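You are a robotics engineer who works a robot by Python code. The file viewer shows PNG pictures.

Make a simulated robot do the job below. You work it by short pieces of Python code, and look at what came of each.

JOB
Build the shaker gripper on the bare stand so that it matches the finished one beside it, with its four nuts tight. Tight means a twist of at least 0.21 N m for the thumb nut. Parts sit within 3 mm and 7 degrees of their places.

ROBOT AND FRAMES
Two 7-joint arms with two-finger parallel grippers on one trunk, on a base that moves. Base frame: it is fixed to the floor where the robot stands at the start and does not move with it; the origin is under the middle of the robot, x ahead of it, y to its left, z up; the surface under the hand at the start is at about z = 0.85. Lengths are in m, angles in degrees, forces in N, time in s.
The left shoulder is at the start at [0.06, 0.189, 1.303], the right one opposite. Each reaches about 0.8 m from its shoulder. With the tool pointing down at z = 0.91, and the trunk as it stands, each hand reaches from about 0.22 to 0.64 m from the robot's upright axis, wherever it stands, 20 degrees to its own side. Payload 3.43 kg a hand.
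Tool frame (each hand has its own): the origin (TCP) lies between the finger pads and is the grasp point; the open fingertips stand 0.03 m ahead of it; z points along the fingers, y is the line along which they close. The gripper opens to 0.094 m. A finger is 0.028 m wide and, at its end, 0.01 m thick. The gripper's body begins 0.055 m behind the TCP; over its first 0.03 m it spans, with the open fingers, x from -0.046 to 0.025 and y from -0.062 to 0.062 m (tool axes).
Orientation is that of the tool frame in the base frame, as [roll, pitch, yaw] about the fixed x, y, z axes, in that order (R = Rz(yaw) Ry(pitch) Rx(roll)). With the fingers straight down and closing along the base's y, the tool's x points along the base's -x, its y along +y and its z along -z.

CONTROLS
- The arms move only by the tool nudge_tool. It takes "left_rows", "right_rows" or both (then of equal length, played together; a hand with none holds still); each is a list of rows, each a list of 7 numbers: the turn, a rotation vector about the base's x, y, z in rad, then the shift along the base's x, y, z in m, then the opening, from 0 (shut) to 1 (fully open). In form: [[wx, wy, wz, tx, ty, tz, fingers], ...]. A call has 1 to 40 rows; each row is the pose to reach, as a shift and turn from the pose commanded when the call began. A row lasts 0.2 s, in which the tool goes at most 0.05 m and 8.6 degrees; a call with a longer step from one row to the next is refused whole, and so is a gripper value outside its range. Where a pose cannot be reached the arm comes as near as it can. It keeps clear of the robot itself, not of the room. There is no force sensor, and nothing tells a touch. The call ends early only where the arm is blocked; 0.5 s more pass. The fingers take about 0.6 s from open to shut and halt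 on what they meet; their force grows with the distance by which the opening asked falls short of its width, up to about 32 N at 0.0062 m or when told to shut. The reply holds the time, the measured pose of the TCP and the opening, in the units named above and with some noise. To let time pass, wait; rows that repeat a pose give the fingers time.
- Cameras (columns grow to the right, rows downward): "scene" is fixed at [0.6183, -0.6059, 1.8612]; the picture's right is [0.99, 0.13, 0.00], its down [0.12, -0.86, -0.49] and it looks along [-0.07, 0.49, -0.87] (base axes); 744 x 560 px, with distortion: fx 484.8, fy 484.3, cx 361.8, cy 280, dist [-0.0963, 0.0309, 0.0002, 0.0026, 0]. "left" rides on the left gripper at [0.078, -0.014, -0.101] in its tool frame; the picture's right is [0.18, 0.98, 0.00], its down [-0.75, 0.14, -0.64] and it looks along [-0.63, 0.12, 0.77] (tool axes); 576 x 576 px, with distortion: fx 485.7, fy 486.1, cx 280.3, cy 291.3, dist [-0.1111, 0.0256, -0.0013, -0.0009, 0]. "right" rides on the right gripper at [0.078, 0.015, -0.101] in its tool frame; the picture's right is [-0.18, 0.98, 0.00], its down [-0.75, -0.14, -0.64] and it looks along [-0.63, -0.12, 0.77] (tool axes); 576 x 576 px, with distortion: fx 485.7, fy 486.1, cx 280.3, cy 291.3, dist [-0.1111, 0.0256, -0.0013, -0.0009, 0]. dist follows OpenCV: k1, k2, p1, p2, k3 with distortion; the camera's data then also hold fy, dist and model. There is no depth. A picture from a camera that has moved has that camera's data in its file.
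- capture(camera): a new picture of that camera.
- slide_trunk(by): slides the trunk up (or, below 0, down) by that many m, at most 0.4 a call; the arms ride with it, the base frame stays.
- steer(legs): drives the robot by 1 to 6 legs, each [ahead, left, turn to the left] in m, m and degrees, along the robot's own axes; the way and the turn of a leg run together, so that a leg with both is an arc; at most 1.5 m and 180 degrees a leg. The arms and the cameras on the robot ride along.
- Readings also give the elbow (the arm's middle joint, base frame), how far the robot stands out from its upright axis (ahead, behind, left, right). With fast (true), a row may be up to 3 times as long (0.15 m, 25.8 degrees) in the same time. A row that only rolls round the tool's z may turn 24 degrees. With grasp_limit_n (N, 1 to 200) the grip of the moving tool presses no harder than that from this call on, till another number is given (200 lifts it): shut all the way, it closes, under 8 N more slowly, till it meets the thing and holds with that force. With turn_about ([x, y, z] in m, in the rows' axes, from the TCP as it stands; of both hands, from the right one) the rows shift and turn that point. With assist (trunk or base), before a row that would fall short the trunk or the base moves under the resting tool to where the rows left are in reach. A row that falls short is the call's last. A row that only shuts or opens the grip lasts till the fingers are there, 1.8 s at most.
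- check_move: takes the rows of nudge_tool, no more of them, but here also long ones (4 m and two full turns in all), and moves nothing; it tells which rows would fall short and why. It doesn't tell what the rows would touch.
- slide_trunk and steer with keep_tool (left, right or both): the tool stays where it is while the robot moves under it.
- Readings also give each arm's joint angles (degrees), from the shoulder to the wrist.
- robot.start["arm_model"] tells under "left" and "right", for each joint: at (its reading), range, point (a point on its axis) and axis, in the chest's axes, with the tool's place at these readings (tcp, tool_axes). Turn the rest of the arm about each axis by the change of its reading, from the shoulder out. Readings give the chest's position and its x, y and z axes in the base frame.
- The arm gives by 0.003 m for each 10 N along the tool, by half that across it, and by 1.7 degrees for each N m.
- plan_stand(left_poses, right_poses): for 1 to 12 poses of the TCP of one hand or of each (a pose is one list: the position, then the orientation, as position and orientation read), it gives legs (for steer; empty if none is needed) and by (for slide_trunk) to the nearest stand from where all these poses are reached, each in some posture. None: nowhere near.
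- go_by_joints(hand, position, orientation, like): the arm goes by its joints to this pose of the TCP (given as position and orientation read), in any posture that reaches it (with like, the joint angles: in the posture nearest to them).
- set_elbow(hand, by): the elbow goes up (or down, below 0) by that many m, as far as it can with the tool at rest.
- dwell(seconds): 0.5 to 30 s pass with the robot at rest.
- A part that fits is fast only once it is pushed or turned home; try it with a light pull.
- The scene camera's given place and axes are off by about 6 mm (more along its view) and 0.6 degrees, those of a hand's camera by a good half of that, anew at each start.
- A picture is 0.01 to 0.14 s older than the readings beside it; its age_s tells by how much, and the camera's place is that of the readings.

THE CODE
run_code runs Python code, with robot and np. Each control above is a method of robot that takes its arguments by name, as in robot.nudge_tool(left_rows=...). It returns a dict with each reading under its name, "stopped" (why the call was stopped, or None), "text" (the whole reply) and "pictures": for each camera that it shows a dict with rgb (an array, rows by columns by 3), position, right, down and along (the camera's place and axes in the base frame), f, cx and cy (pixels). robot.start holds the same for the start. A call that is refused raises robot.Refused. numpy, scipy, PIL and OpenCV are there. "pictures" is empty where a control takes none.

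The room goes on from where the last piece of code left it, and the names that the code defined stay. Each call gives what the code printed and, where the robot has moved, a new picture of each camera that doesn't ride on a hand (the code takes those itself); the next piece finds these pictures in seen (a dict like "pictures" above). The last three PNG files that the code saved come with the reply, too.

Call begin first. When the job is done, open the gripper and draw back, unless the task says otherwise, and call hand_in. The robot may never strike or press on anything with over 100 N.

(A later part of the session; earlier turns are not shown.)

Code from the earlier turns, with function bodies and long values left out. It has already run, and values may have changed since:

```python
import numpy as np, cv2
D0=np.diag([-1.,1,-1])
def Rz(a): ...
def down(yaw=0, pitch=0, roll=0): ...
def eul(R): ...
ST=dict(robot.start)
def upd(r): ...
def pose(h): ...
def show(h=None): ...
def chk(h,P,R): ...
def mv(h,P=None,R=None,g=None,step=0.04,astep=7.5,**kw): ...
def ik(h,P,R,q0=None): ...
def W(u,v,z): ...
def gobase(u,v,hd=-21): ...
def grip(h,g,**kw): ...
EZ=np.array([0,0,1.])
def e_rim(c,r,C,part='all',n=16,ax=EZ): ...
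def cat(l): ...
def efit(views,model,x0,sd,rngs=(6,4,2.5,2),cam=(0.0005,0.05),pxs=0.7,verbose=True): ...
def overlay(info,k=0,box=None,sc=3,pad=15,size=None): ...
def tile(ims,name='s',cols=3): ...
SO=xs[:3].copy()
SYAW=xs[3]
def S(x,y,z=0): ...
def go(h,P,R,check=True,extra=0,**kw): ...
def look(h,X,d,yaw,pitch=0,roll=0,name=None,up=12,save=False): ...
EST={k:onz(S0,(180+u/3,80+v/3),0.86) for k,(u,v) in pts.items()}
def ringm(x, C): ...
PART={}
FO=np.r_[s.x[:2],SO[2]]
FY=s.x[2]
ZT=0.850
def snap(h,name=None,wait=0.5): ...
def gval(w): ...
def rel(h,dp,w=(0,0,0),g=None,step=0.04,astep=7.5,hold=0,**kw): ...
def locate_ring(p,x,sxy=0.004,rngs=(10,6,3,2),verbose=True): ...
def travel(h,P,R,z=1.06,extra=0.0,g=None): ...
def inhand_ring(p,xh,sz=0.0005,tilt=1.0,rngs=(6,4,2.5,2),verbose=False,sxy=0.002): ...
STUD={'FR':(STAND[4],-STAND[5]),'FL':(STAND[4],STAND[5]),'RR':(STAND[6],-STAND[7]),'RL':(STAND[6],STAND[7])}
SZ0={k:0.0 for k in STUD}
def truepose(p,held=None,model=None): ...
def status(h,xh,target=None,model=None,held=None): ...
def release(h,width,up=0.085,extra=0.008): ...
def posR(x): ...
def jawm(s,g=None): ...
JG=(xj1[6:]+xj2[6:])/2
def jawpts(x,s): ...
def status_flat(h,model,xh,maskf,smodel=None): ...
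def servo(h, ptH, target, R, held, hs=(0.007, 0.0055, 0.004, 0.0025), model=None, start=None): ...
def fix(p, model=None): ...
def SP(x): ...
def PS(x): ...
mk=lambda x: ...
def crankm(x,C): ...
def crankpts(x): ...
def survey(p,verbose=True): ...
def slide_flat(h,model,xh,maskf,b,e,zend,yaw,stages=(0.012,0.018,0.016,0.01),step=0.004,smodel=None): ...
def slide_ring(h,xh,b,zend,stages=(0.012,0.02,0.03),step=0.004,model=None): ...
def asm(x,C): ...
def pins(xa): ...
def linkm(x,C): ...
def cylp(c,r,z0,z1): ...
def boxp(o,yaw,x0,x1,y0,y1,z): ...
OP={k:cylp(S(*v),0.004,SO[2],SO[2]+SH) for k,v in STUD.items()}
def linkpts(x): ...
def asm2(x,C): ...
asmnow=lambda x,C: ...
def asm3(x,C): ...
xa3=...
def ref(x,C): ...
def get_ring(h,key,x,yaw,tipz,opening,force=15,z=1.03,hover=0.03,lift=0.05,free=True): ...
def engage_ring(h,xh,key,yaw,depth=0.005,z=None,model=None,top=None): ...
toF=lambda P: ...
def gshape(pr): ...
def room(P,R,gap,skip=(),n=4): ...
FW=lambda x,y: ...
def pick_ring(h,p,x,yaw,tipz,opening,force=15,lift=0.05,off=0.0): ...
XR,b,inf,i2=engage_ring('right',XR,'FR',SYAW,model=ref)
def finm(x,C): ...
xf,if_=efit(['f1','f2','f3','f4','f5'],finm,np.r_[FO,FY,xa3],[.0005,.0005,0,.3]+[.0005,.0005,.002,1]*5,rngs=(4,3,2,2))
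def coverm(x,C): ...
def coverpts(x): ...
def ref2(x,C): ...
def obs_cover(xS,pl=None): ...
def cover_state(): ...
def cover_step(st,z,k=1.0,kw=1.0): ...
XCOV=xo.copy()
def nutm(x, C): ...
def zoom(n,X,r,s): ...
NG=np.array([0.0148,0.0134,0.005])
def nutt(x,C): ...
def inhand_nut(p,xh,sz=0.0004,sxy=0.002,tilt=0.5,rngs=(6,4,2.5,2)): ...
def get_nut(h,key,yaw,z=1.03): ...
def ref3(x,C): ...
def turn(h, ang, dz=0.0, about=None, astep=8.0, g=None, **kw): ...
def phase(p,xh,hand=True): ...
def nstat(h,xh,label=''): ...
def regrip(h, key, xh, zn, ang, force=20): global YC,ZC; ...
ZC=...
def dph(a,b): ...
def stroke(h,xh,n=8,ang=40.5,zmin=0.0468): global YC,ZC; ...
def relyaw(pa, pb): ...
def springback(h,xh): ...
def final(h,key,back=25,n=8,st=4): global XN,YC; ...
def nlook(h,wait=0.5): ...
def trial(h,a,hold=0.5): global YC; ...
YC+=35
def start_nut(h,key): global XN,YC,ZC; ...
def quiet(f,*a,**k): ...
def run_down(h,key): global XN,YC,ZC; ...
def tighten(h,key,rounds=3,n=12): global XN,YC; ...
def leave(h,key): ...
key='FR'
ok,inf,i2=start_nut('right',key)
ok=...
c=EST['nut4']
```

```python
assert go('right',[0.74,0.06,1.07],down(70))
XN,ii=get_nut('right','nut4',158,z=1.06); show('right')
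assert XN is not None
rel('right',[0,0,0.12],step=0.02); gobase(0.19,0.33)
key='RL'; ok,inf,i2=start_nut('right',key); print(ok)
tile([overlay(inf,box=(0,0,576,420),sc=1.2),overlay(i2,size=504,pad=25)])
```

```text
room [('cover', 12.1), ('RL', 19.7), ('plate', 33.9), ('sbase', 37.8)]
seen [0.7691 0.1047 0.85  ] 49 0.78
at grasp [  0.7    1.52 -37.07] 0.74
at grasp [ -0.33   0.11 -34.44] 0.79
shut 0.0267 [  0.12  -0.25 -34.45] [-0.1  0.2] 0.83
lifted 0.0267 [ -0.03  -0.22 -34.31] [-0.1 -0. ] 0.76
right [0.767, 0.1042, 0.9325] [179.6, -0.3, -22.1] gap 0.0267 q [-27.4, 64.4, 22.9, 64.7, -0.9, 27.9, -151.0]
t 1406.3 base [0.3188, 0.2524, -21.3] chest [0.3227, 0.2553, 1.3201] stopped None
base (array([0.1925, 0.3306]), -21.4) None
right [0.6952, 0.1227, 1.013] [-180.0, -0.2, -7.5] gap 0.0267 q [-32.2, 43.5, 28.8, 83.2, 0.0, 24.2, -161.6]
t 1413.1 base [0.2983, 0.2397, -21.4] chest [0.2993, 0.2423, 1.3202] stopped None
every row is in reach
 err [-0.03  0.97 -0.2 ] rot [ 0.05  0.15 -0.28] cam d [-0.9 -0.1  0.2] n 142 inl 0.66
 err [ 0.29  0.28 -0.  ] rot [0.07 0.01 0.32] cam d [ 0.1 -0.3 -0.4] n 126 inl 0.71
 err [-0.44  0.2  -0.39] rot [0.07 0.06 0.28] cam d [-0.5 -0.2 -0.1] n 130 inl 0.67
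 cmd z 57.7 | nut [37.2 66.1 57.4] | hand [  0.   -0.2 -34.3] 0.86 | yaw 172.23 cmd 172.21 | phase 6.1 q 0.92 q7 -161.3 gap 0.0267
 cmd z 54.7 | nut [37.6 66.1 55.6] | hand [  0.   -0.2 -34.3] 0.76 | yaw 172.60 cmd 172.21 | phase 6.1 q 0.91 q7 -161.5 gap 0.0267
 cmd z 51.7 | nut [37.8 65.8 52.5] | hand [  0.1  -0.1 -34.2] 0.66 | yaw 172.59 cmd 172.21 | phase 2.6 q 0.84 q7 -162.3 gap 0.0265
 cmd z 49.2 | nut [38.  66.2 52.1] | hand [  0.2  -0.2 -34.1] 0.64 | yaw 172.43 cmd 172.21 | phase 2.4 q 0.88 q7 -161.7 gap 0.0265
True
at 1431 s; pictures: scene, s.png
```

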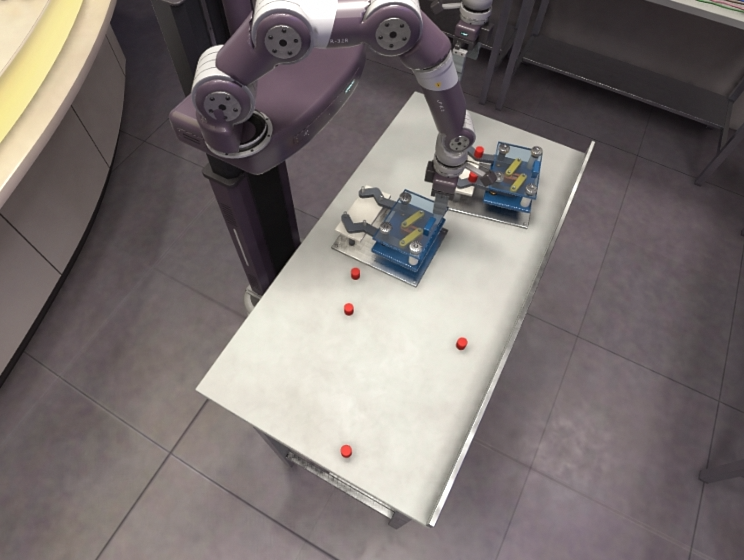

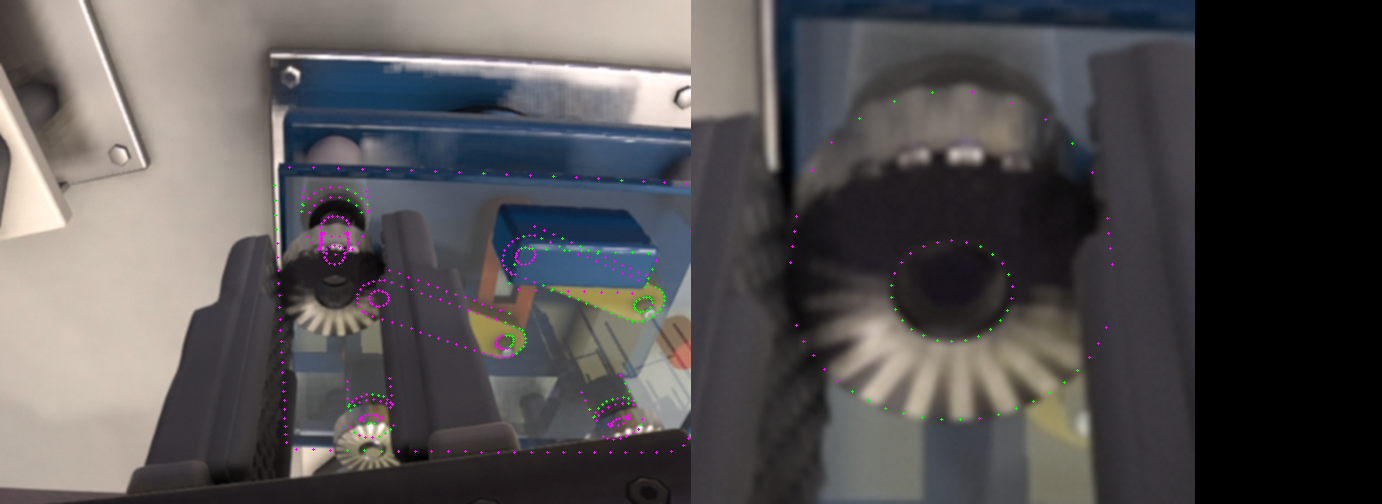

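```python
ok=run_down('right',key); print(ok)
if ok: ok,p=tighten('right',key,rounds=5); print(ok); tile([p['rgb'][:420]])
```

```text
stroke 1 cmd z 48.1 | nut [37.8 66.8 51.4] | hand [  0.2  -0.3 -34. ] 0.68 | yaw -149.57 cmd -149.79 | phase 2.4 q 0.82 q7 159.3 gap 0.0264
pull cmd z 53.9 | nut [37.8 66.8 51.4] | hand [  0.2  -0.3 -34. ] 0.64 | yaw -149.57 cmd -149.79 | phase 2.4 q 0.83 q7 159.5 gap 0.0264
stroke 2 turned 322.0
 cmd z 49.8 | nut [37.4 66.4 49.5] | hand [  1.2  -0.3 -34.6] 0.72 | yaw -149.68 cmd -149.79 | phase 2.5 q 0.85 q7 160.7 gap 0.0267
stroke 3 turned 322.0
 cmd z 48.7 | nut [38.1 66.9 49.7] | hand [ -0.9  -0.3 -32.9] 0.86 | yaw -149.30 cmd -149.79 | phase 5.8 q 0.80 q7 160.1 gap 0.0272
stroke 4 turned 161.0
 cmd z 48.2 | nut [36.3 65.7 47.9] | hand [ -0.6   0.  -33.1] 0.85 | yaw 51.68 cmd 51.46 | phase 0.4 q 0.72 q7 -40.0 gap 0.0265
 cmd z 48.1 | nut [36.2 66.1 48.6] | hand [ -0.8  -0.2 -33.1] 0.73 | yaw 11.57 cmd 11.21 | phase 3.0 q 0.90 q7 -0.2 gap 0.0265
SLIP or lag 2.645775945150671 0.3545955590393248
True
round 0 adv [3.3 3.6 3.6 3.5 3.4 3.5 3.8 3.3 3.3 3.4 0.8 0.6 0.3 0.1 0.2 0.4 2.5] sum 39.4 
   gap [26.9 26.9 26.9 26.9 26.9 26.9 26.9 26.9 26.9 26.9 26.9 27.  27.  26.9 26.7 26.3 26.  26. ] 
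   lag [0.7 0.4 0.4 0.5 0.6 0.7 0.3 0.3 0.3 0.3 0.3 0.5 0.5 0.6 0.3 0.7 0.7] spring-back 0.47 off [ -0.9   0.6 -33.8]
True
at 1547 s; pictures: scene, s.png
```

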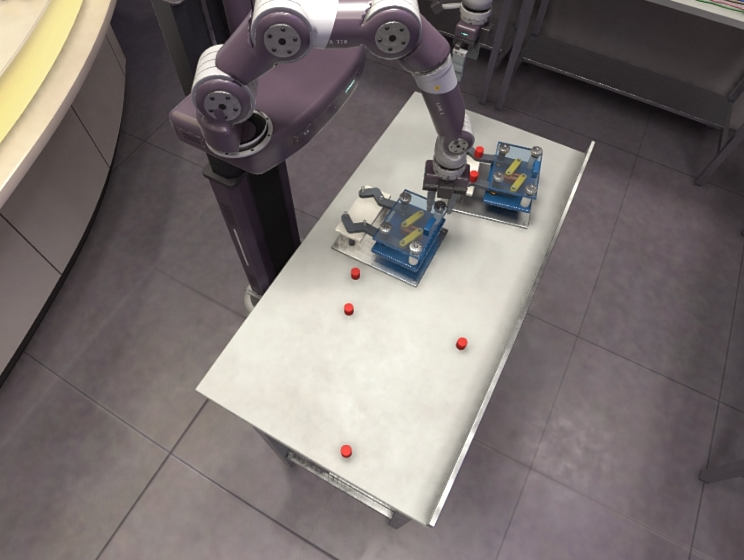

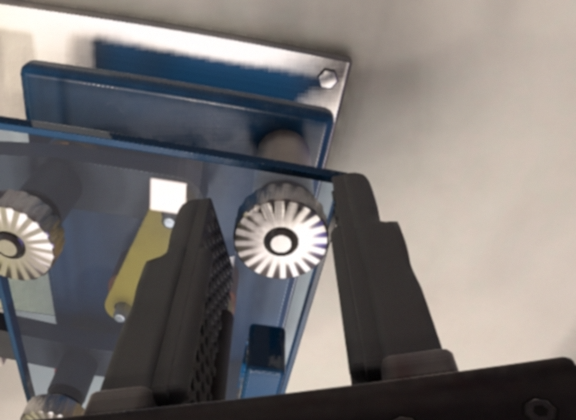

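```python
def tighten(h,key,rounds=3,n=12):
    global YC,XN
    for r_ in range(rounds):
        back=(-30-YC)%360
        if ST[h+'_joint angles'][6]-back<-165: back-=360
        XN,_=quiet(regrip,h,key,XN,0.0475,back,force=200)
        s=nlook(h); XN=s['x'].copy(); w=s['w']; adv=[]; lags=[]; gaps=[s['gap']*1000]; done=False; run=[gaps[0]]
        for k in range(n+12):
            turn(h,-3.5,about=XN[:3]); YC-=3.5; s=nlook(h); adv.append(-((s['w']-w+6.3)%9-6.3)); w=s['w']; lags.append((s['y']-YC+180)%360-180); gaps.append(s['gap']*1000)
            run=run+[gaps[-1]] if adv[-1]<1.2 else [gaps[-1]]
            if len(run)>=5 and max(g-min(run[:i_+1]) for i_,g in enumerate(run))>0.35: done=True; break
            if k>=n-1 and min(adv[-3:])>2: break
        grip(h,gval(0.035)); s2=nlook(h)
        print(key,'round',r_,'adv',np.round(adv,1),'sum %.1f'%sum(adv),'\n   gap',np.round(gaps,1),'\n   lag',np.round(lags,1),'spring-back %.2f'%(s['y']-s2['y']),'off',(s2['x'][:3]*1000).round(1))
        if done: return True,s2['p']
    return False,s2['p']
def visit(h,key):
    global YC,ZC,XN
    XN=np.r_[0,0,-0.0338,NG,0,0]; YC=-40.; ZC=0.0475
    assert travel(h,S(*STUD[key],0.0475+0.0338+0.022),down(YC),z=1.05,g=gval(0.040))
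    p=snap(h); P,Rt,inf=truepose(p,None,ref3); rel(h,S(*STUD[key],0.0475+0.0345)-P,step=0.006)
ok,p=tighten('right','RL',rounds=4); print(ok); leave('right','RL')
visit('right','RR'); ok,p=tighten('right','RR',rounds=4); print(ok); leave('right','RR')
```

```text
RL round 0 adv [3.3 3.2 3.7 3.3 3.5 2.8 3.3 3.  3.4 2.7 2.8 0.7 0.6 0.7 0.1 0. ] sum 37.1 
   gap [26.3 26.3 26.3 26.3 26.3 26.3 26.3 26.3 26.3 26.3 26.4 26.4 26.7 26.5 26.6 26.5 26.9] 
   lag [0.4 0.7 0.4 0.7 0.4 0.7 0.5 0.8 0.6 0.4 0.7 0.5 0.6 0.4 0.6 0.7] spring-back 0.54 off [ -1.3   1.6 -33.6]
True
Traceback (most recent call last):
  File "code71", line 11, in ref2
    E=[ref(None,C)]
       ~~~^^^^^^^^
  File "code57", line 3, in ref
    def ref(x,C): return cat([standnow(None,C),linkm(PS(np.r_[xa3[12:16],0,0]),C),linkm(PS(np.r_[xa3[16:20],0,0]),C)])
                              ~~~~~~~~^^^^^^^^
  File "code33", line 14, in standnow
    return cat(E)
  File "code26", line 29, in cat
    def cat(l): return np.vstack([a[0] for a in l]),np.vstack([a[1] for a in l])
                       ~~~~~~~~~^^^^^^^^^^^^^^^^^^^
ValueError: need at least one array to concatenate
at 1575 s; pictures: scene
```

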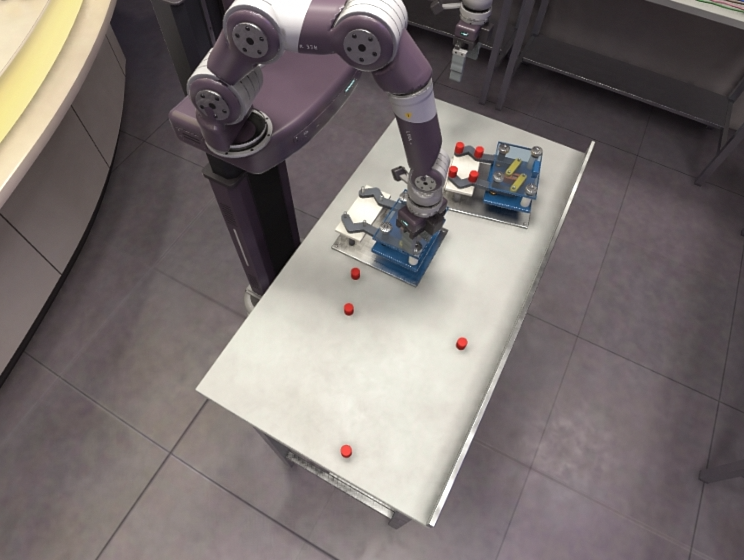

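```python
def ref3(x,C):
    E=[linkm(PS(np.r_[xa3[12:16],0,0]),C),linkm(PS(np.r_[xa3[16:20],0,0]),C),coverm(PS(XCOV),C)]
    for v in STUD.values(): t=S(*v,0.0475+NG[0]); E+=[e_rim(t,NG[2],C,'all',14),e_rim(t,NG[1],C,'far',12)]
    return cat(E)
p=snap('right'); P,Rt,inf=truepose(p,None,ref3); d=S(*STUD['RR'],0.0475+0.0345)-P; print(d,inf['n'],inf['inl']); rel('right',d,step=0.006)
ok,p=tighten('right','RR',rounds=4); print(ok); leave('right','RR')
```

```text
[-0.0005 -0.0002 -0.0202] 153 0.7320261437908496
RR round 0 adv [-0.   0.2  0.6  1.1  2.8  2.7  0.6  0.5  0.5  0.4] sum 9.4 
   gap [27.1 26.7 26.4 26.1 26.3 26.4 26.4 26.5 27.  27.1 27. ] 
   lag [0.3 0.1 0.2 0.6 0.2 0.4 0.3 0.5 0.4 0.3] spring-back 0.47 off [ -0.2   1.1 -33.7]
True
at 1595 s; pictures: scene
```

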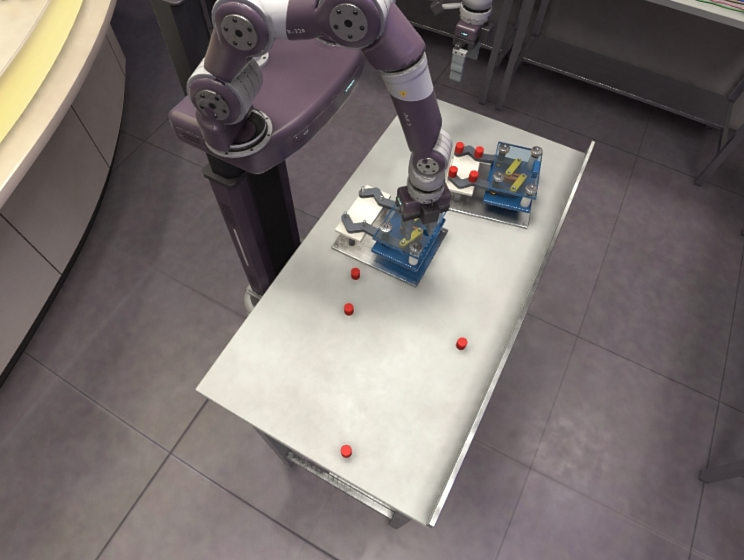

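```python
gobase(0.13,0.33); grip('right',1.0)
V=[]
for n,yaw,d in[('p1',SYAW,0.25),('p2',69,0.25),('p3',135,0.27)]:
    if look('right',S(-0.115,0,0.025),d,yaw,0,name=n,up=14) is not None: V.append(n)
def jw(x,C): return cat([ref3(None,C),jawm(1)(PS(np.r_[x[0:4],0,x[8]]),C),jawm(-1)(PS(np.r_[x[4:8],0,x[9]]),C)])
xj,ij=efit(V,jw,np.r_[xa3[4:12],0,0],[.0003,.0003,.0003,1]*2+[.3,.3],rngs=(5,3,2,2)); print(xj[:8].reshape(2,4)*[1000,1000,1000,1],xj[8:])
def cappins(xj):
    o={}
    for s,nm,i in((1,'L',0),(-1,'R',4)):
        R=posR(np.r_[xj[i:i+4],0,xj[8+i//4]]); o[nm+'m']=xj[i:i+3]+R@[JG[2],0,JG[8]+JG[13]]; o[nm+'t']=xj[i:i+3]+R@[JG[5],s*JG[6],JG[8]+JG[13]]
    return o
CP=cappins(xj); print({k:(v*1000).round(1) for k,v in CP.items()})
FO2=xf[:3]; FY2=xf[3]
def fcaps(x,C): return cat([finm(xf,C)]+[ringm(np.r_[FO2+Rz(FY2)@x[3*k:3*k+3],0.0225,0.0106,0],C) for k in range(4)])
x0=np.array([[-.104,.044,.0195],[-.156,.044,.0195],[-.104,-.044,.0195],[-.156,-.044,.0195]])
xc4,i4=efit(['f1','f2','f3','f4','f5'],fcaps,x0.ravel(),[.002]*12,rngs=(6,4,3,2)); print(xc4.reshape(4,3)*1000)
tile([overlay(ij,k,box=(60,0,520,420),sc=1.3) for k in range(len(V))])
```

```text
base (array([0.1281, 0.3361]), -21.1) None
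fit n 1425 inl 0.79 med 0.34
[[-44.9715  49.8336   8.1835   5.4753]
 [-44.5885 -49.628    8.5947  -5.9406]] [0.1353 0.1491]
{'Lm': array([-103.9,   44.2,   36.6]), 'Lt': array([-155.8,   44.5,   36.8]), 'Rm': array([-103.4,  -43.5,   37.1]), 'Rt': array([-155.4,  -43.4,   37.2])}
fit n 2597 inl 0.83 med 0.29
[[-104.0267   43.5766   20.8928]
 [-155.7947   43.4738   20.7221]
 [-103.8689  -44.2604   20.9377]
 [-155.7213  -44.2431   20.8946]]
at 1606 s; pictures: scene, s.png
```

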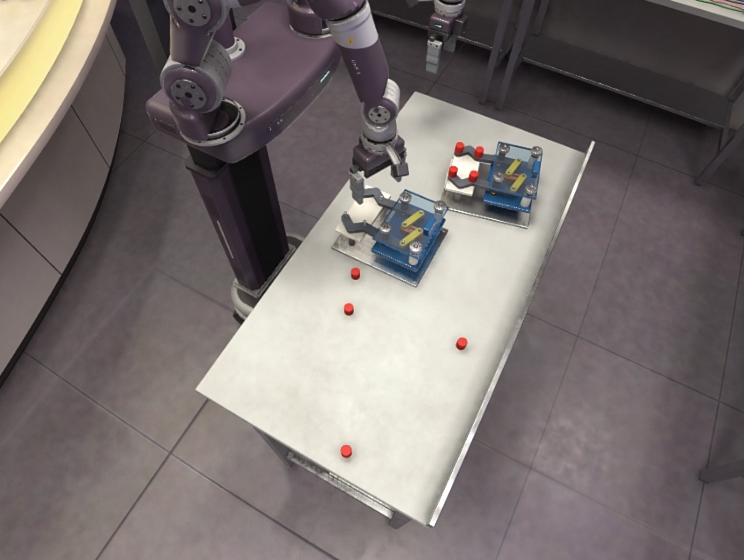

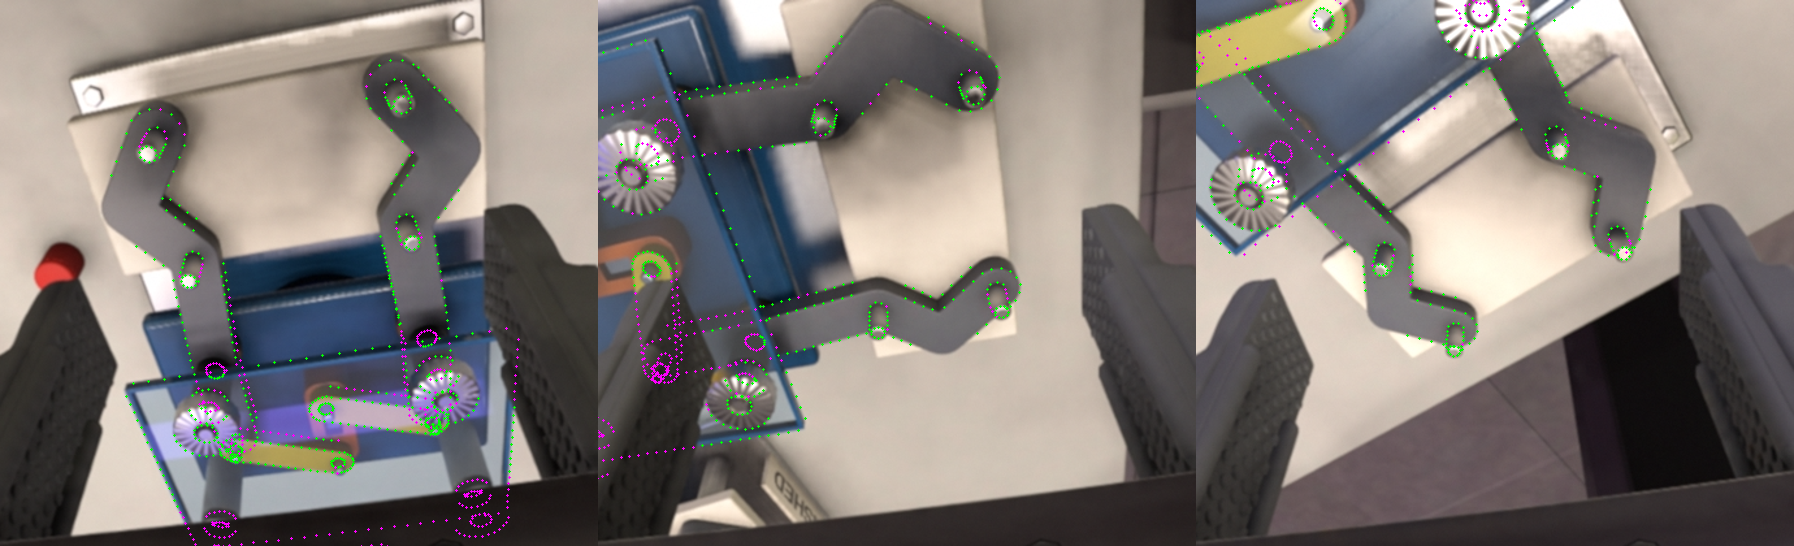

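```python
def ref4(x,C): return jw(xj,C)
for k,v in CP.items(): OP[k]=cylp(S(*v),0.004,SO[2]+0.019,SO[2]+0.037)
CAPG=np.array([0.0225,0.0106,0])
def cap_on(h,key,pin,pyaw,yaw=SYAW,base_pick=None,base_place=(0.09,0.33)):
    global XR,ZC
    if base_pick: gobase(*base_pick)
    c=PART[key] if key in PART else EST[key]
    XR,ii=get_ring(h,key,np.r_[c[:2],ZT,CAPG],pyaw,0.006,0.038,force=200,z=1.03,lift=0.05)
    assert XR is not None
    rel(h,[0,0,0.10],step=0.025)
    if base_pick: gobase(*base_place)
    print(room(S(CP[pin][0],CP[pin][1],0.0195)-Rz(yaw)@XR[:3],down(yaw),0.029,(pin,)))
    XR,b,inf,i2=engage_ring(h,XR,None,yaw,depth=0.004,model=ref4,top=S(*CP[pin]),z=1.04); ZC=CP[pin][2]-0.004; show(h)
    return b,inf,i2
go('right',W(0.48,0.15,1.06),down(-21)); gobase(0.09,0.33)
b,inf,i2=cap_on('right','red1','Lm',-21)
tile([overlay(inf,box=(0,0,576,420),sc=1.3),overlay(i2,size=546,pad=25)])
```

```text
base (array([0.0873, 0.324 ]), -21.4) None
room [('cover', 0.0), ('sbase', 14.6), ('plate', 18.8), ('shelf', 19.2)]
seen [ 0.5183 -0.0241  0.8503  0.0225  0.0106  0.    ] free [ 0.5184 -0.0242  0.8503  0.022   0.0108  0.    ] 43 0.95
at grasp [ 0.5166 -0.0235  0.8848] [  0.79  -0.17 -34.46] 0.98
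shut 0.0205 [  1.4   -0.23 -34.36] [0.  0.2] 1.00
lifted 0.0205 [  1.34  -0.28 -34.32] [-0.1  0.2] 0.95
[('shelf', 15.8), ('cover', 25.7), ('plate', 27.2), ('NFL', 31.3)]
over stud [  1.28  -0.19 -34.25] [-0.1  0.5] 21 0.90
 err [ 0.84 -3.31 -0.32] rot [-0.12  0.31 -0.  ] cam d [-1.1 -0.8  0.7] n 158 inl 0.81
 err [-0.27  0.02 -0.15] rot [-0.08 -0.34 -0.04] cam d [-0.4 -0.7 -0. ] n 173 inl 0.79
 err [-0.37  0.56  0.34] rot [-0.12  0.12  0.03] cam d [-0.5  0.9  0.9] n 160 inl 0.84
in hand [  0.85  -0.13 -33.82] [0.  0.6] inl 0.74 bottom in S [-104.33   44.08   32.63] gap 0.0205 fit n 140 0.85
want [-103.88   44.19   32.64]
right [0.5546, 0.1521, 0.9741] [179.7, -0.1, 159.8] gap 0.0205 q [-33.0, 41.0, 40.5, 82.5, 0.7, 15.8, 31.1]
t 1630.0 base [0.1978, 0.2712, -21.4] chest [0.2, 0.2742, 1.3225] stopped None
at 1630 s; pictures: scene, s.png
```

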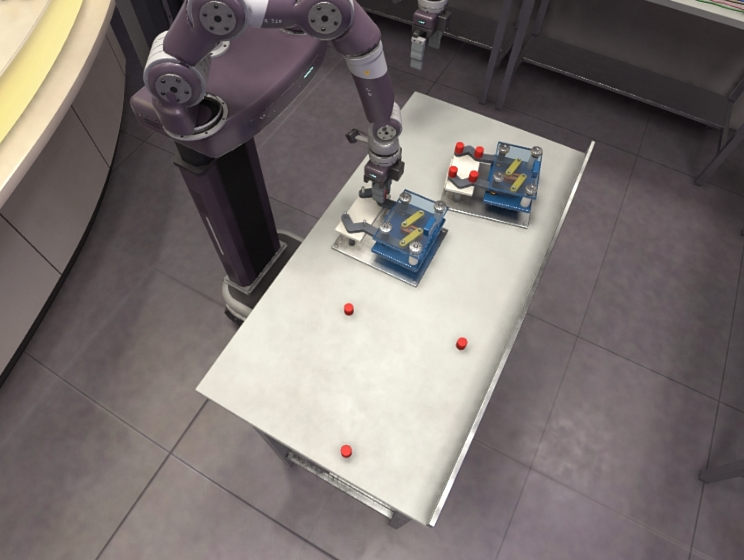

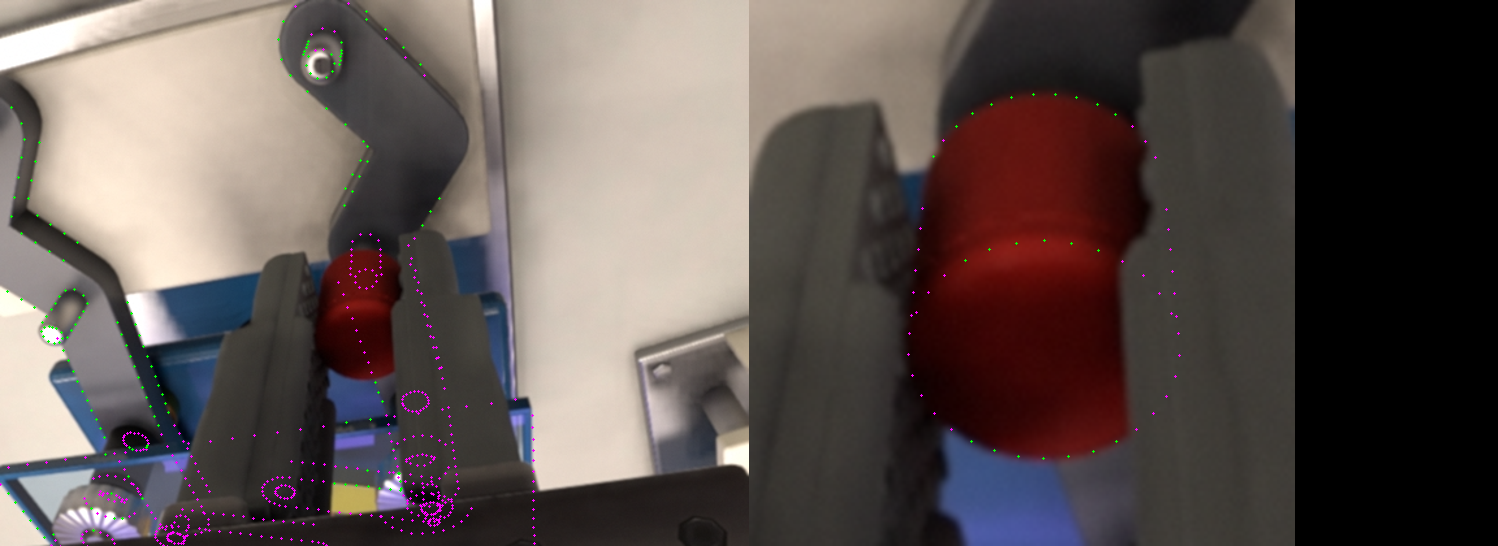

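```python
def push_cap(h):
    global ZC
    for d in(0.004,0.004,0.003,0.002,0.0015,0.0015,0.0015):
        rel(h,[0,0,-d],step=0.0015); ZC-=d; print('cmd %.1f'%(ZC*1000),end=' '); x2,b,p,i2=status(h,XR,model=ref4)
        if b[2]/1000-ZC>0.0035 or abs(x2[2]-XR[2])>0.002: break
    return b,i2
b,i2=push_cap('right')
tile([overlay(i2,size=546,pad=35)])
```

```text
cmd 28.6 in hand [  0.84  -0.11 -33.88] [0.  0.9] inl 1.00 bottom in S [-104.47   43.93   29.74] gap 0.0205 fit n 129 0.89
cmd 24.6 in hand [  1.1   -0.3  -34.04] [-0.2  0.3] inl 0.89 bottom in S [-104.27   43.9    25.76] gap 0.0205 fit n 123 0.87
cmd 21.6 in hand [  1.06  -0.3  -34.  ] [-0.2  0.3] inl 0.76 bottom in S [-104.17   43.86   22.05] gap 0.0205 fit n 121 0.87
cmd 19.6 in hand [  0.95  -0.3  -33.97] [-0.2  0.4] inl 1.00 bottom in S [-104.67   44.24   21.55] gap 0.0203 fit n 114 0.86
cmd 18.1 in hand [  0.94  -0.29 -33.94] [-0.3  0.3] inl 0.95 bottom in S [-104.7    44.27   21.66] gap 0.0203 fit n 120 0.83
at 1636 s; pictures: scene, s.png
```

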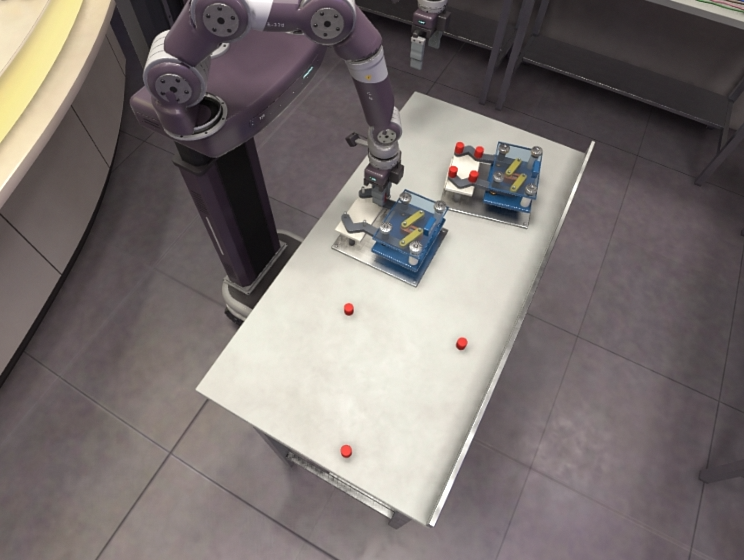

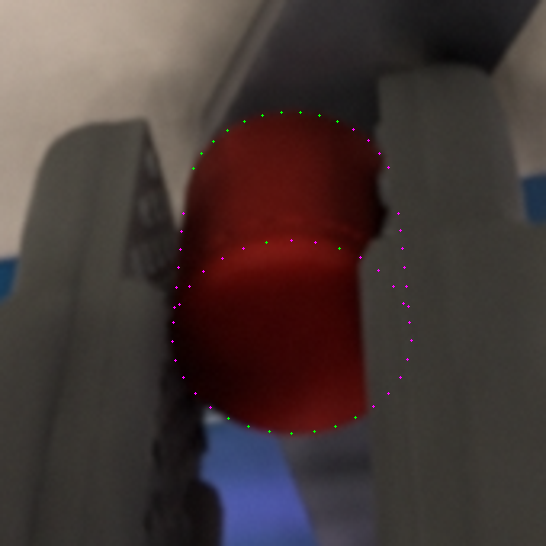

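```python
for d in(-0.0015,-0.0015,0.0045,0.002,0.001,0.0015,0.0015):
    rel('right',[0,0,d],step=0.0015); ZC+=d; print('cmd %.1f'%(ZC*1000),end=' '); x2,b,p,i2=status('right',XR,model=ref4)
```

```text
cmd 16.6 in hand [  0.92  -0.33 -33.96] [-0.2  0.4] inl 0.94 bottom in S [-104.68   44.23   21.51] gap 0.0203 fit n 116 0.85
cmd 15.1 in hand [  0.91  -0.32 -33.95] [-0.2  0.5] inl 1.00 bottom in S [-104.63   44.24   21.48] gap 0.0203 fit n 116 0.88
cmd 19.6 in hand [  0.91  -0.31 -33.96] [-0.2  0.4] inl 0.93 bottom in S [-104.62   44.25   21.52] gap 0.0203 fit n 113 0.88
cmd 21.6 in hand [  0.92  -0.34 -33.98] [-0.2  0.4] inl 1.00 bottom in S [-104.65   44.23   21.53] gap 0.0203 fit n 114 0.89
cmd 22.6 in hand [  0.91  -0.34 -33.95] [-0.2  0.2] inl 0.94 bottom in S [-104.68   44.25   21.63] gap 0.0203 fit n 116 0.87
cmd 24.1 in hand [  0.95  -0.33 -33.96] [-0.2  0.2] inl 1.00 bottom in S [-104.67   44.28   21.75] gap 0.0203 fit n 115 0.87
cmd 25.6 in hand [  1.01  -0.28 -34.01] [-0.2  0.4] inl 0.94 bottom in S [-104.45   43.96   25.3 ] gap 0.0203 fit n 117 0.87
at 1643 s; pictures: scene
```

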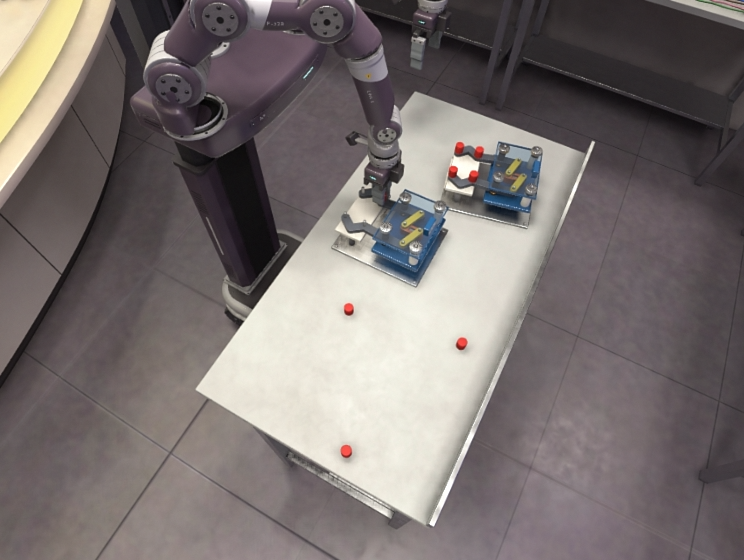

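```python
def seat_cap(h,zpush=0.0155):
    global ZC
    for zc in(0.024,0.0205,0.018,zpush):
        if zc>ZC: continue
        rel(h,[0,0,zc-ZC],step=0.0015); ZC=zc; (x2,b,p,i2),_=quiet(status,h,XR,model=ref4); print('cmd %.1f cap %.2f in hand %.2f;'%(ZC*1000,b[2],x2[2]*1000),end=' ')
        if b[2]/1000-ZC>0.0075: print('HUNG'); return False,i2
    z0=b[2]/1000; zc=z0+0.0014; rel(h,[0,0,zc-ZC],step=0.0015); ZC=zc; (x2,b,p,i2),_=quiet(status,h,XR,model=ref4); print('\npull: cmd %.1f cap %.2f'%(ZC*1000,b[2]))
    held=b[2]/1000-z0<0.0006
    rel(h,[0,0,-0.006],step=0.0015); rel(h,[0,0,0.004],step=0.002); ZC-=0.002; (x2,b,p,i2),_=quiet(status,h,XR,model=ref4); print('end: cmd %.1f cap %.2f'%(ZC*1000,b[2]),'held',held)
    return held,i2
ok,i2=seat_cap('right')
release('right',0.0212,up=0.06); OP['Lm']=cylp(S(*CP['Lm']),0.0106,SO[2]+0.019,SO[2]+0.044)
grip('right',1.0); V=[]
for n,yaw,pit,d in[('q1',SYAW,0,0.22),('q2',69,30,0.28),('q3',-80,10,0.25)]:
    if look('right',S(-0.11,0.03,0.025),d,yaw,pit,name=n,up=14) is not None: V.append(n)
def capfit(V,keys):
    m=lambda x,C:cat([jw(xj,C)]+[ringm(np.r_[S(*x[3*k:3*k+3]),0.0225,0.0106,0],C) for k in range(len(keys))])
    x,i_=efit(V,m,np.ravel([[*CP[k][:2],0.0205] for k in keys]),[.001,.001,.002]*len(keys),rngs=(5,3,2,2)); print(dict(zip(keys,(x.reshape(-1,3)*1000).round(1).tolist()))); return i_
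i_=capfit(V,['Lm'])
tile([np.ascontiguousarray(zoom(n,S(*CP['Lm'])-EZ*.01,45,6)[::-1,::-1]) for n in V[1:2]]+[np.ascontiguousarray(zoom('f3',FO+Rz(FY)@[-.104,-.044,.027],45,6)[::-1,::-1]),np.ascontiguousarray(zoom('f5',FO+Rz(FY)@[-.104,.044,.027],45,6)[::-1,::-1])])
```

```text
cmd 24.0 cap 24.33 in hand -33.96; cmd 20.5 cap 21.65 in hand -33.98; cmd 18.0 cap 21.59 in hand -33.95; cmd 15.5 cap 21.56 in hand -33.96; 
pull: cmd 23.0 cap 22.96
end: cmd 21.0 cap 21.78 held False
fit n 1462 inl 0.77 med 0.37
{'Lm': [-103.4, 43.6, 20.6]}
at 1665 s; pictures: scene, s.png
```

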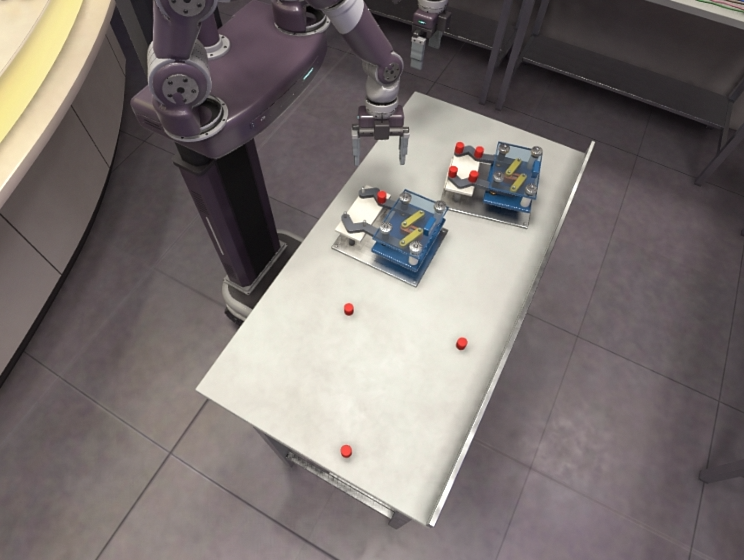

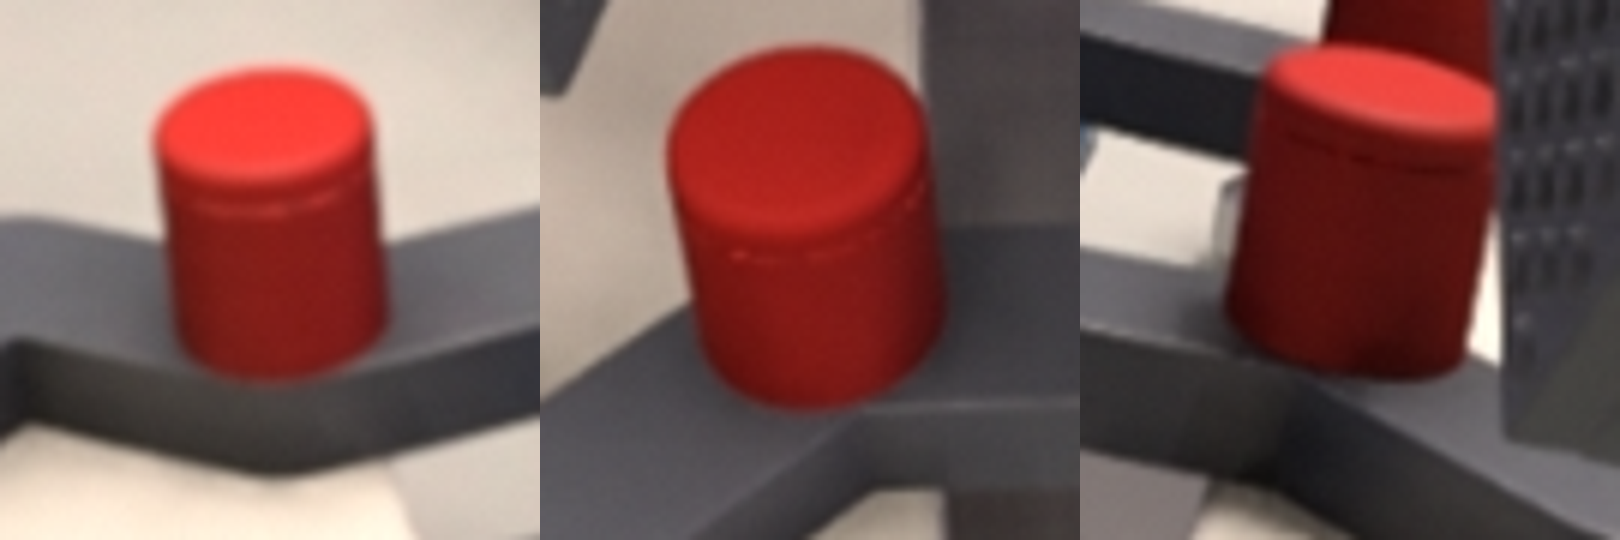

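```python
def get_ring(h,key,x,yaw,tipz,opening,force=15,z=1.03,hover=0.03,lift=0.05,free=True):
    x=np.array(x,float); x[2]=ZT; rm=room([x[0],x[1],ZT+0.03+tipz],down(yaw),opening,(key,)); print('room',rm); assert rm[0][1]>6
    if not travel(h,[x[0],x[1],ZT+0.03+x[3]+hover],down(yaw),z=z,g=gval(opening)): return None,[]
    p=snap(h); x,i0=locate_ring(p,x,sxy=0.003,verbose=False); xf_,i1=efit([p],ringm,x,[.002,.002,.0002,.001,.0005,.0005*(x[5]>0)],cam=None,verbose=False); print('seen',x,'free',xf_,'%d %.2f'%(i1['n'],i1['inl']))
    if i1['inl']<0.55: return None,[i1]
    xh,ii=pick_ring(h,p,x,yaw,tipz,opening,force,lift)
    if xh is not None: OP.pop(key,None)
    return xh,[i1]+ii
go('right',W(0.50,0.15,1.07),down(-21))
b,inf,i2=cap_on('right','red2','Rm',-21)
def zlog(h,zs):
    global ZC
    for zc in zs:
        rel(h,[0,0,zc/1000-ZC],step=0.0015); ZC=zc/1000; (x2,b,p,i2),_=quiet(status,h,XR,model=ref4); print('cmd %.1f cap %s in hand %.2f gap %.1f force %.0f N'%(zc,b.round(2),x2[2]*1000,p['gap']*1000,(b[2]-zc)/0.3))
        if b[2]-zc>7.5: print('HUNG'); break
    return b
if b[2]<CP['Rm'][2]*1000-2: b=zlog('right',[29,25,23,22,21,20,19,17.5,15.5,20,22,23])
```

```text
[ 0.521 -0.039  1.07 ] right hand would fall short: row 5, 6, 7 (row 5: joint 5 at its end (1 is at the shoulder); short by 0.004 m and 1.0 degrees; another posture of the arm reaches the last pose; with assist the robot lo
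room [('cover', 87.6), ('sbase', 97.8), ('plate', 98.7), ('shelf', 100.1)]
[ 0.516 -0.119  1.03 ] right hand would fall short: row 6, 7 (row 6: joint 5 at its end (1 is at the shoulder); short by 0.042 m and 8.0 degrees; another posture of the arm reaches the last pose; with assist the robot looks
Traceback (most recent call last):
  File "code108", line 11, in <module>
    b,inf,i2=cap_on('right','red2','Rm',-21)
             ~~~~~~^^^^^^^^^^^^^^^^^^^^^^^^^
  File "code104", line 10, in cap_on
    assert XR is not None
           ^^^^^^^^^^^^^^
AssertionError
at 1665 s; pictures: scene
```

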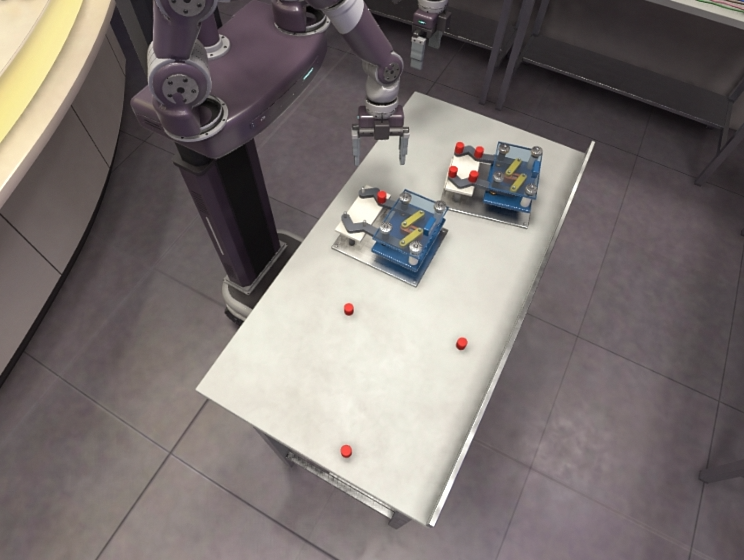

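```python
show('right'); P,R=pose('right')
print(chk('right',P+EZ*0.08,R)['text'][:150])
mv('right',P+EZ*0.08,R); show('right')
def unflip(h,P,yaw):
    b=ST['chest position']; A=np.array(ST['chest axes']).T
    q,e=ik(h,A.T@(np.array(P)-b),A.T@down(yaw),[0,30,30,95,0,25,0]); print(q.round(0),e)
    r=upd(robot.go_by_joints(hand=h,position=[float(v) for v in P],orientation=[float(v) for v in eul(down(yaw))],like=[float(v) for v in q])); print(r['stopped']); show(h)
unflip('right',W(0.52,0.18,1.15),-40)
```

```text
right [0.5417, 0.1914, 1.0546] [-179.7, 9.9, 100.5] gap 0.0935 q [-44.7, 19.8, 55.8, 75.0, 162.3, -33.1, -62.0]
t 1665.1 base [0.1978, 0.2712, -21.4] chest [0.2005, 0.274, 1.32] stopped None
every row is in reach
right [0.5408, 0.1909, 1.133] [-179.7, 9.8, 100.6] gap 0.0935 q [-44.6, 12.3, 48.5, 82.5, 165.0, -40.1, -65.5]
t 1666.2 base [0.1978, 0.2712, -21.4] chest [0.1996, 0.2732, 1.3299] stopped None
[-7. 21. 26. 99.  0. 34. 25.] 1.8464564081156498e-05
None
right [0.5499, -0.0177, 1.1507] [-179.9, -0.1, 139.8] gap 0.0935 q [-6.9, 23.7, 18.6, 104.2, 0.0, 33.5, 25.7]
t 1669.5 base [0.1978, 0.2712, -21.4] chest [0.2013, 0.2722, 1.3218] stopped None
at 1670 s; pictures: scene
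```

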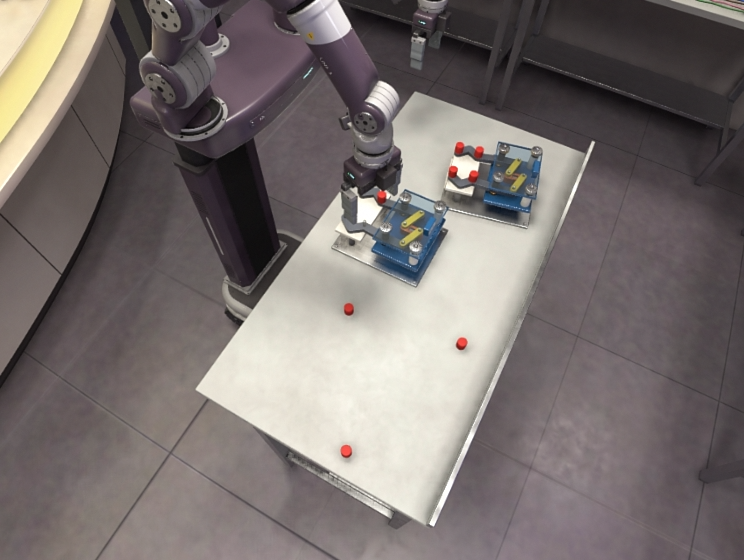

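```python
b,inf,i2=cap_on('right','red2','Rm',-21)
def zlog(h,zs):
    global ZC
    for zc in zs:
        rel(h,[0,0,zc/1000-ZC],step=0.0015); ZC=zc/1000; (x2,b,p,i2),_=quiet(status,h,XR,model=ref4); print('cmd %.1f cap %s in hand %.2f gap %.1f force %.0f N'%(zc,b.round(2),x2[2]*1000,p['gap']*1000,(b[2]-zc)/0.3))
        if b[2]-zc>7.5: print('HUNG'); break
    return b
if b[2]<CP['Rm'][2]*1000-2: b=zlog('right',[29,25,23,22,21,20,19,17.5,15.5,20,22,23])
```

```text
room [('cover', 87.6), ('sbase', 97.8), ('plate', 98.7), ('shelf', 100.1)]
seen [ 0.5166 -0.1208  0.8501  0.0225  0.0106  0.    ] free [ 0.5168 -0.1209  0.8501  0.022   0.0107  0.    ] 43 0.95
at grasp [ 0.5164 -0.1194  0.8868] [  0.32  -1.38 -36.75] 0.96
again [  0.08   0.22 -37.17]
shut 0.0211 [  0.44  -0.38 -37.01] [-0.   0.3] 1.00
lifted 0.0211 [  0.38  -0.38 -36.94] [-0.1  0.4] 1.00
[('shelf', 18.4), ('cover', 24.3), ('plate', 29.0), ('NFR', 30.0)]
over stud [  0.33  -0.36 -36.89] [-0.   0.6] 22 0.82
 err [ 0.17 -0.4   1.09] rot [-0.16  0.01 -0.05] cam d [-0.3 -0.3  0.2] n 183 inl 0.68
 err [ 0.41  0.55 -0.67] rot [-0.13  0.   -0.1 ] cam d [ 0.2 -0.1 -0.2] n 176 inl 0.74
 err [ 0.77 -0.63 -0.45] rot [-0.11  0.02 -0.07] cam d [ 0.1  0.2 -0.1] n 176 inl 0.71
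in hand [ -0.06  -0.24 -36.55] [0.1 1.1] inl 1.00 bottom in S [-103.91  -43.14   34.22] gap 0.0211 fit n 135 0.73
want [-103.44  -43.5    33.06]
right [0.5253, 0.0699, 0.9799] [179.9, 0.0, 159.9] gap 0.0211 q [-20.5, 41.8, 33.0, 97.7, 0.7, 7.4, 18.5]
t 1688.0 base [0.1978, 0.2712, -21.4] chest [0.2009, 0.273, 1.3211] stopped None
cmd 29.0 cap [-104.24  -43.12   29.92] in hand -36.60 gap 21.1 force 3 N
cmd 25.0 cap [-104.1   -43.21   25.43] in hand -36.69 gap 21.1 force 1 N
cmd 23.0 cap [-103.46  -43.64   24.21] in hand -36.73 gap 21.1 force 4 N
cmd 22.0 cap [-103.52  -43.33   23.52] in hand -36.71 gap 21.1 force 5 N
cmd 21.0 cap [-103.75  -43.73   22.  ] in hand -36.65 gap 21.1 force 3 N
cmd 20.0 cap [-103.64  -43.23   21.01] in hand -36.66 gap 21.1 force 3 N
cmd 19.0 cap [-103.91  -43.42   20.89] in hand -36.64 gap 21.1 force 6 N
cmd 17.5 cap [-103.92  -43.45   20.87] in hand -36.63 gap 21.1 force 11 N
cmd 15.5 cap [-103.95  -43.47   20.94] in hand -36.60 gap 21.1 force 18 N
cmd 20.0 cap [-103.97  -43.46   20.99] in hand -36.59 gap 21.1 force 3 N
cmd 22.0 cap [-103.95  -43.48   21.01] in hand -36.60 gap 21.1 force -3 N
cmd 23.0 cap [-103.92  -43.41   21.  ] in hand -36.65 gap 21.1 force -7 N
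at 1701 s; pictures: scene
```

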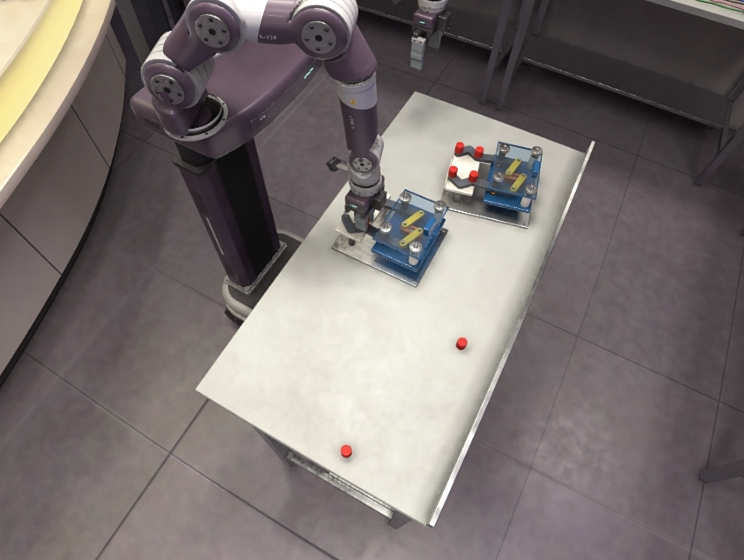

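```python
zlog('right',[18,20]); release('right',0.0212,up=0.06); OP['Rm']=cylp(S(*CP['Rm']),0.0106,SO[2]+0.019,SO[2]+0.044)
def regrip_cap(h,pin):
    global XR,ZC
    c=S(CP[pin][0],CP[pin][1],0.0208); assert room(c+EZ*0.036,down(SYAW),0.034,(pin,))[0][1]>6
    assert travel(h,c+EZ*0.065,down(SYAW),z=1.04,g=gval(0.034))
    p=snap(h); P,Rt,inf=truepose(p,None,ref4); rel(h,c+EZ*0.036-P,step=0.006)
    for it in range(3):
        p=snap(h); P,Rt,inf=truepose(p,None,ref4); p['xmask']=None; x,i_=inhand_ring(p,np.r_[(c-P)@(Rt@D0),CAPG,0,0],sz=0.0003,tilt=0); e=x[:3]*[1,1,0]; print((x[:3]*1000).round(2))
        if np.linalg.norm(e)<0.0006 or it==2: break
        rel(h,Rt@D0@e*0.8+EZ*0.001*(-1)**it)
    grip(h,0,grasp_limit_n=200); XR=x; x2,b,p,i2=status(h,XR,model=ref4); XR=x2; ZC=b[2]/1000; return b
b=regrip_cap('right','Lm'); z=b[2]
zlog('right',[z-1.5,z-3,z-4.5,z-6,z-3,z-1,z+0.7,z+1.5,z-3,z-0.5])
```

```text
cmd 18.0 cap [-103.99  -43.42   21.21] in hand -36.57 gap 21.1 force 11 N
cmd 20.0 cap [-103.98  -43.39   21.17] in hand -36.61 gap 21.1 force 4 N
[  0.12  -0.95 -36.09]
[  0.56  -0.15 -36.59]
in hand [ -0.1   -0.54 -36.27] [-0.  -0.1] inl 0.79 bottom in S [-103.45   43.6    20.72] gap 0.0202 fit n 81 0.67
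cmd 19.2 cap [-102.94   43.51   20.89] in hand -35.91 gap 20.2 force 6 N
cmd 17.7 cap [-102.95   43.54   20.99] in hand -35.83 gap 20.2 force 11 N
cmd 16.2 cap [-102.96   43.55   21.  ] in hand -35.91 gap 20.2 force 16 N
cmd 14.7 cap [-103.01   43.53   21.05] in hand -35.81 gap 20.2 force 21 N
cmd 17.7 cap [-103.03   43.49   20.98] in hand -35.84 gap 20.2 force 11 N
cmd 19.7 cap [-103.11   43.49   20.98] in hand -35.85 gap 20.2 force 4 N
cmd 21.4 cap [-103.15   43.39   20.93] in hand -35.88 gap 20.2 force -2 N
cmd 22.2 cap [-103.15   43.42   21.02] in hand -35.88 gap 20.2 force -4 N
cmd 17.7 cap [-103.21   43.41   21.04] in hand -35.89 gap 20.2 force 11 N
cmd 20.2 cap [-103.29   43.41   21.18] in hand -35.88 gap 20.2 force 3 N
at 1723 s; pictures: scene
```

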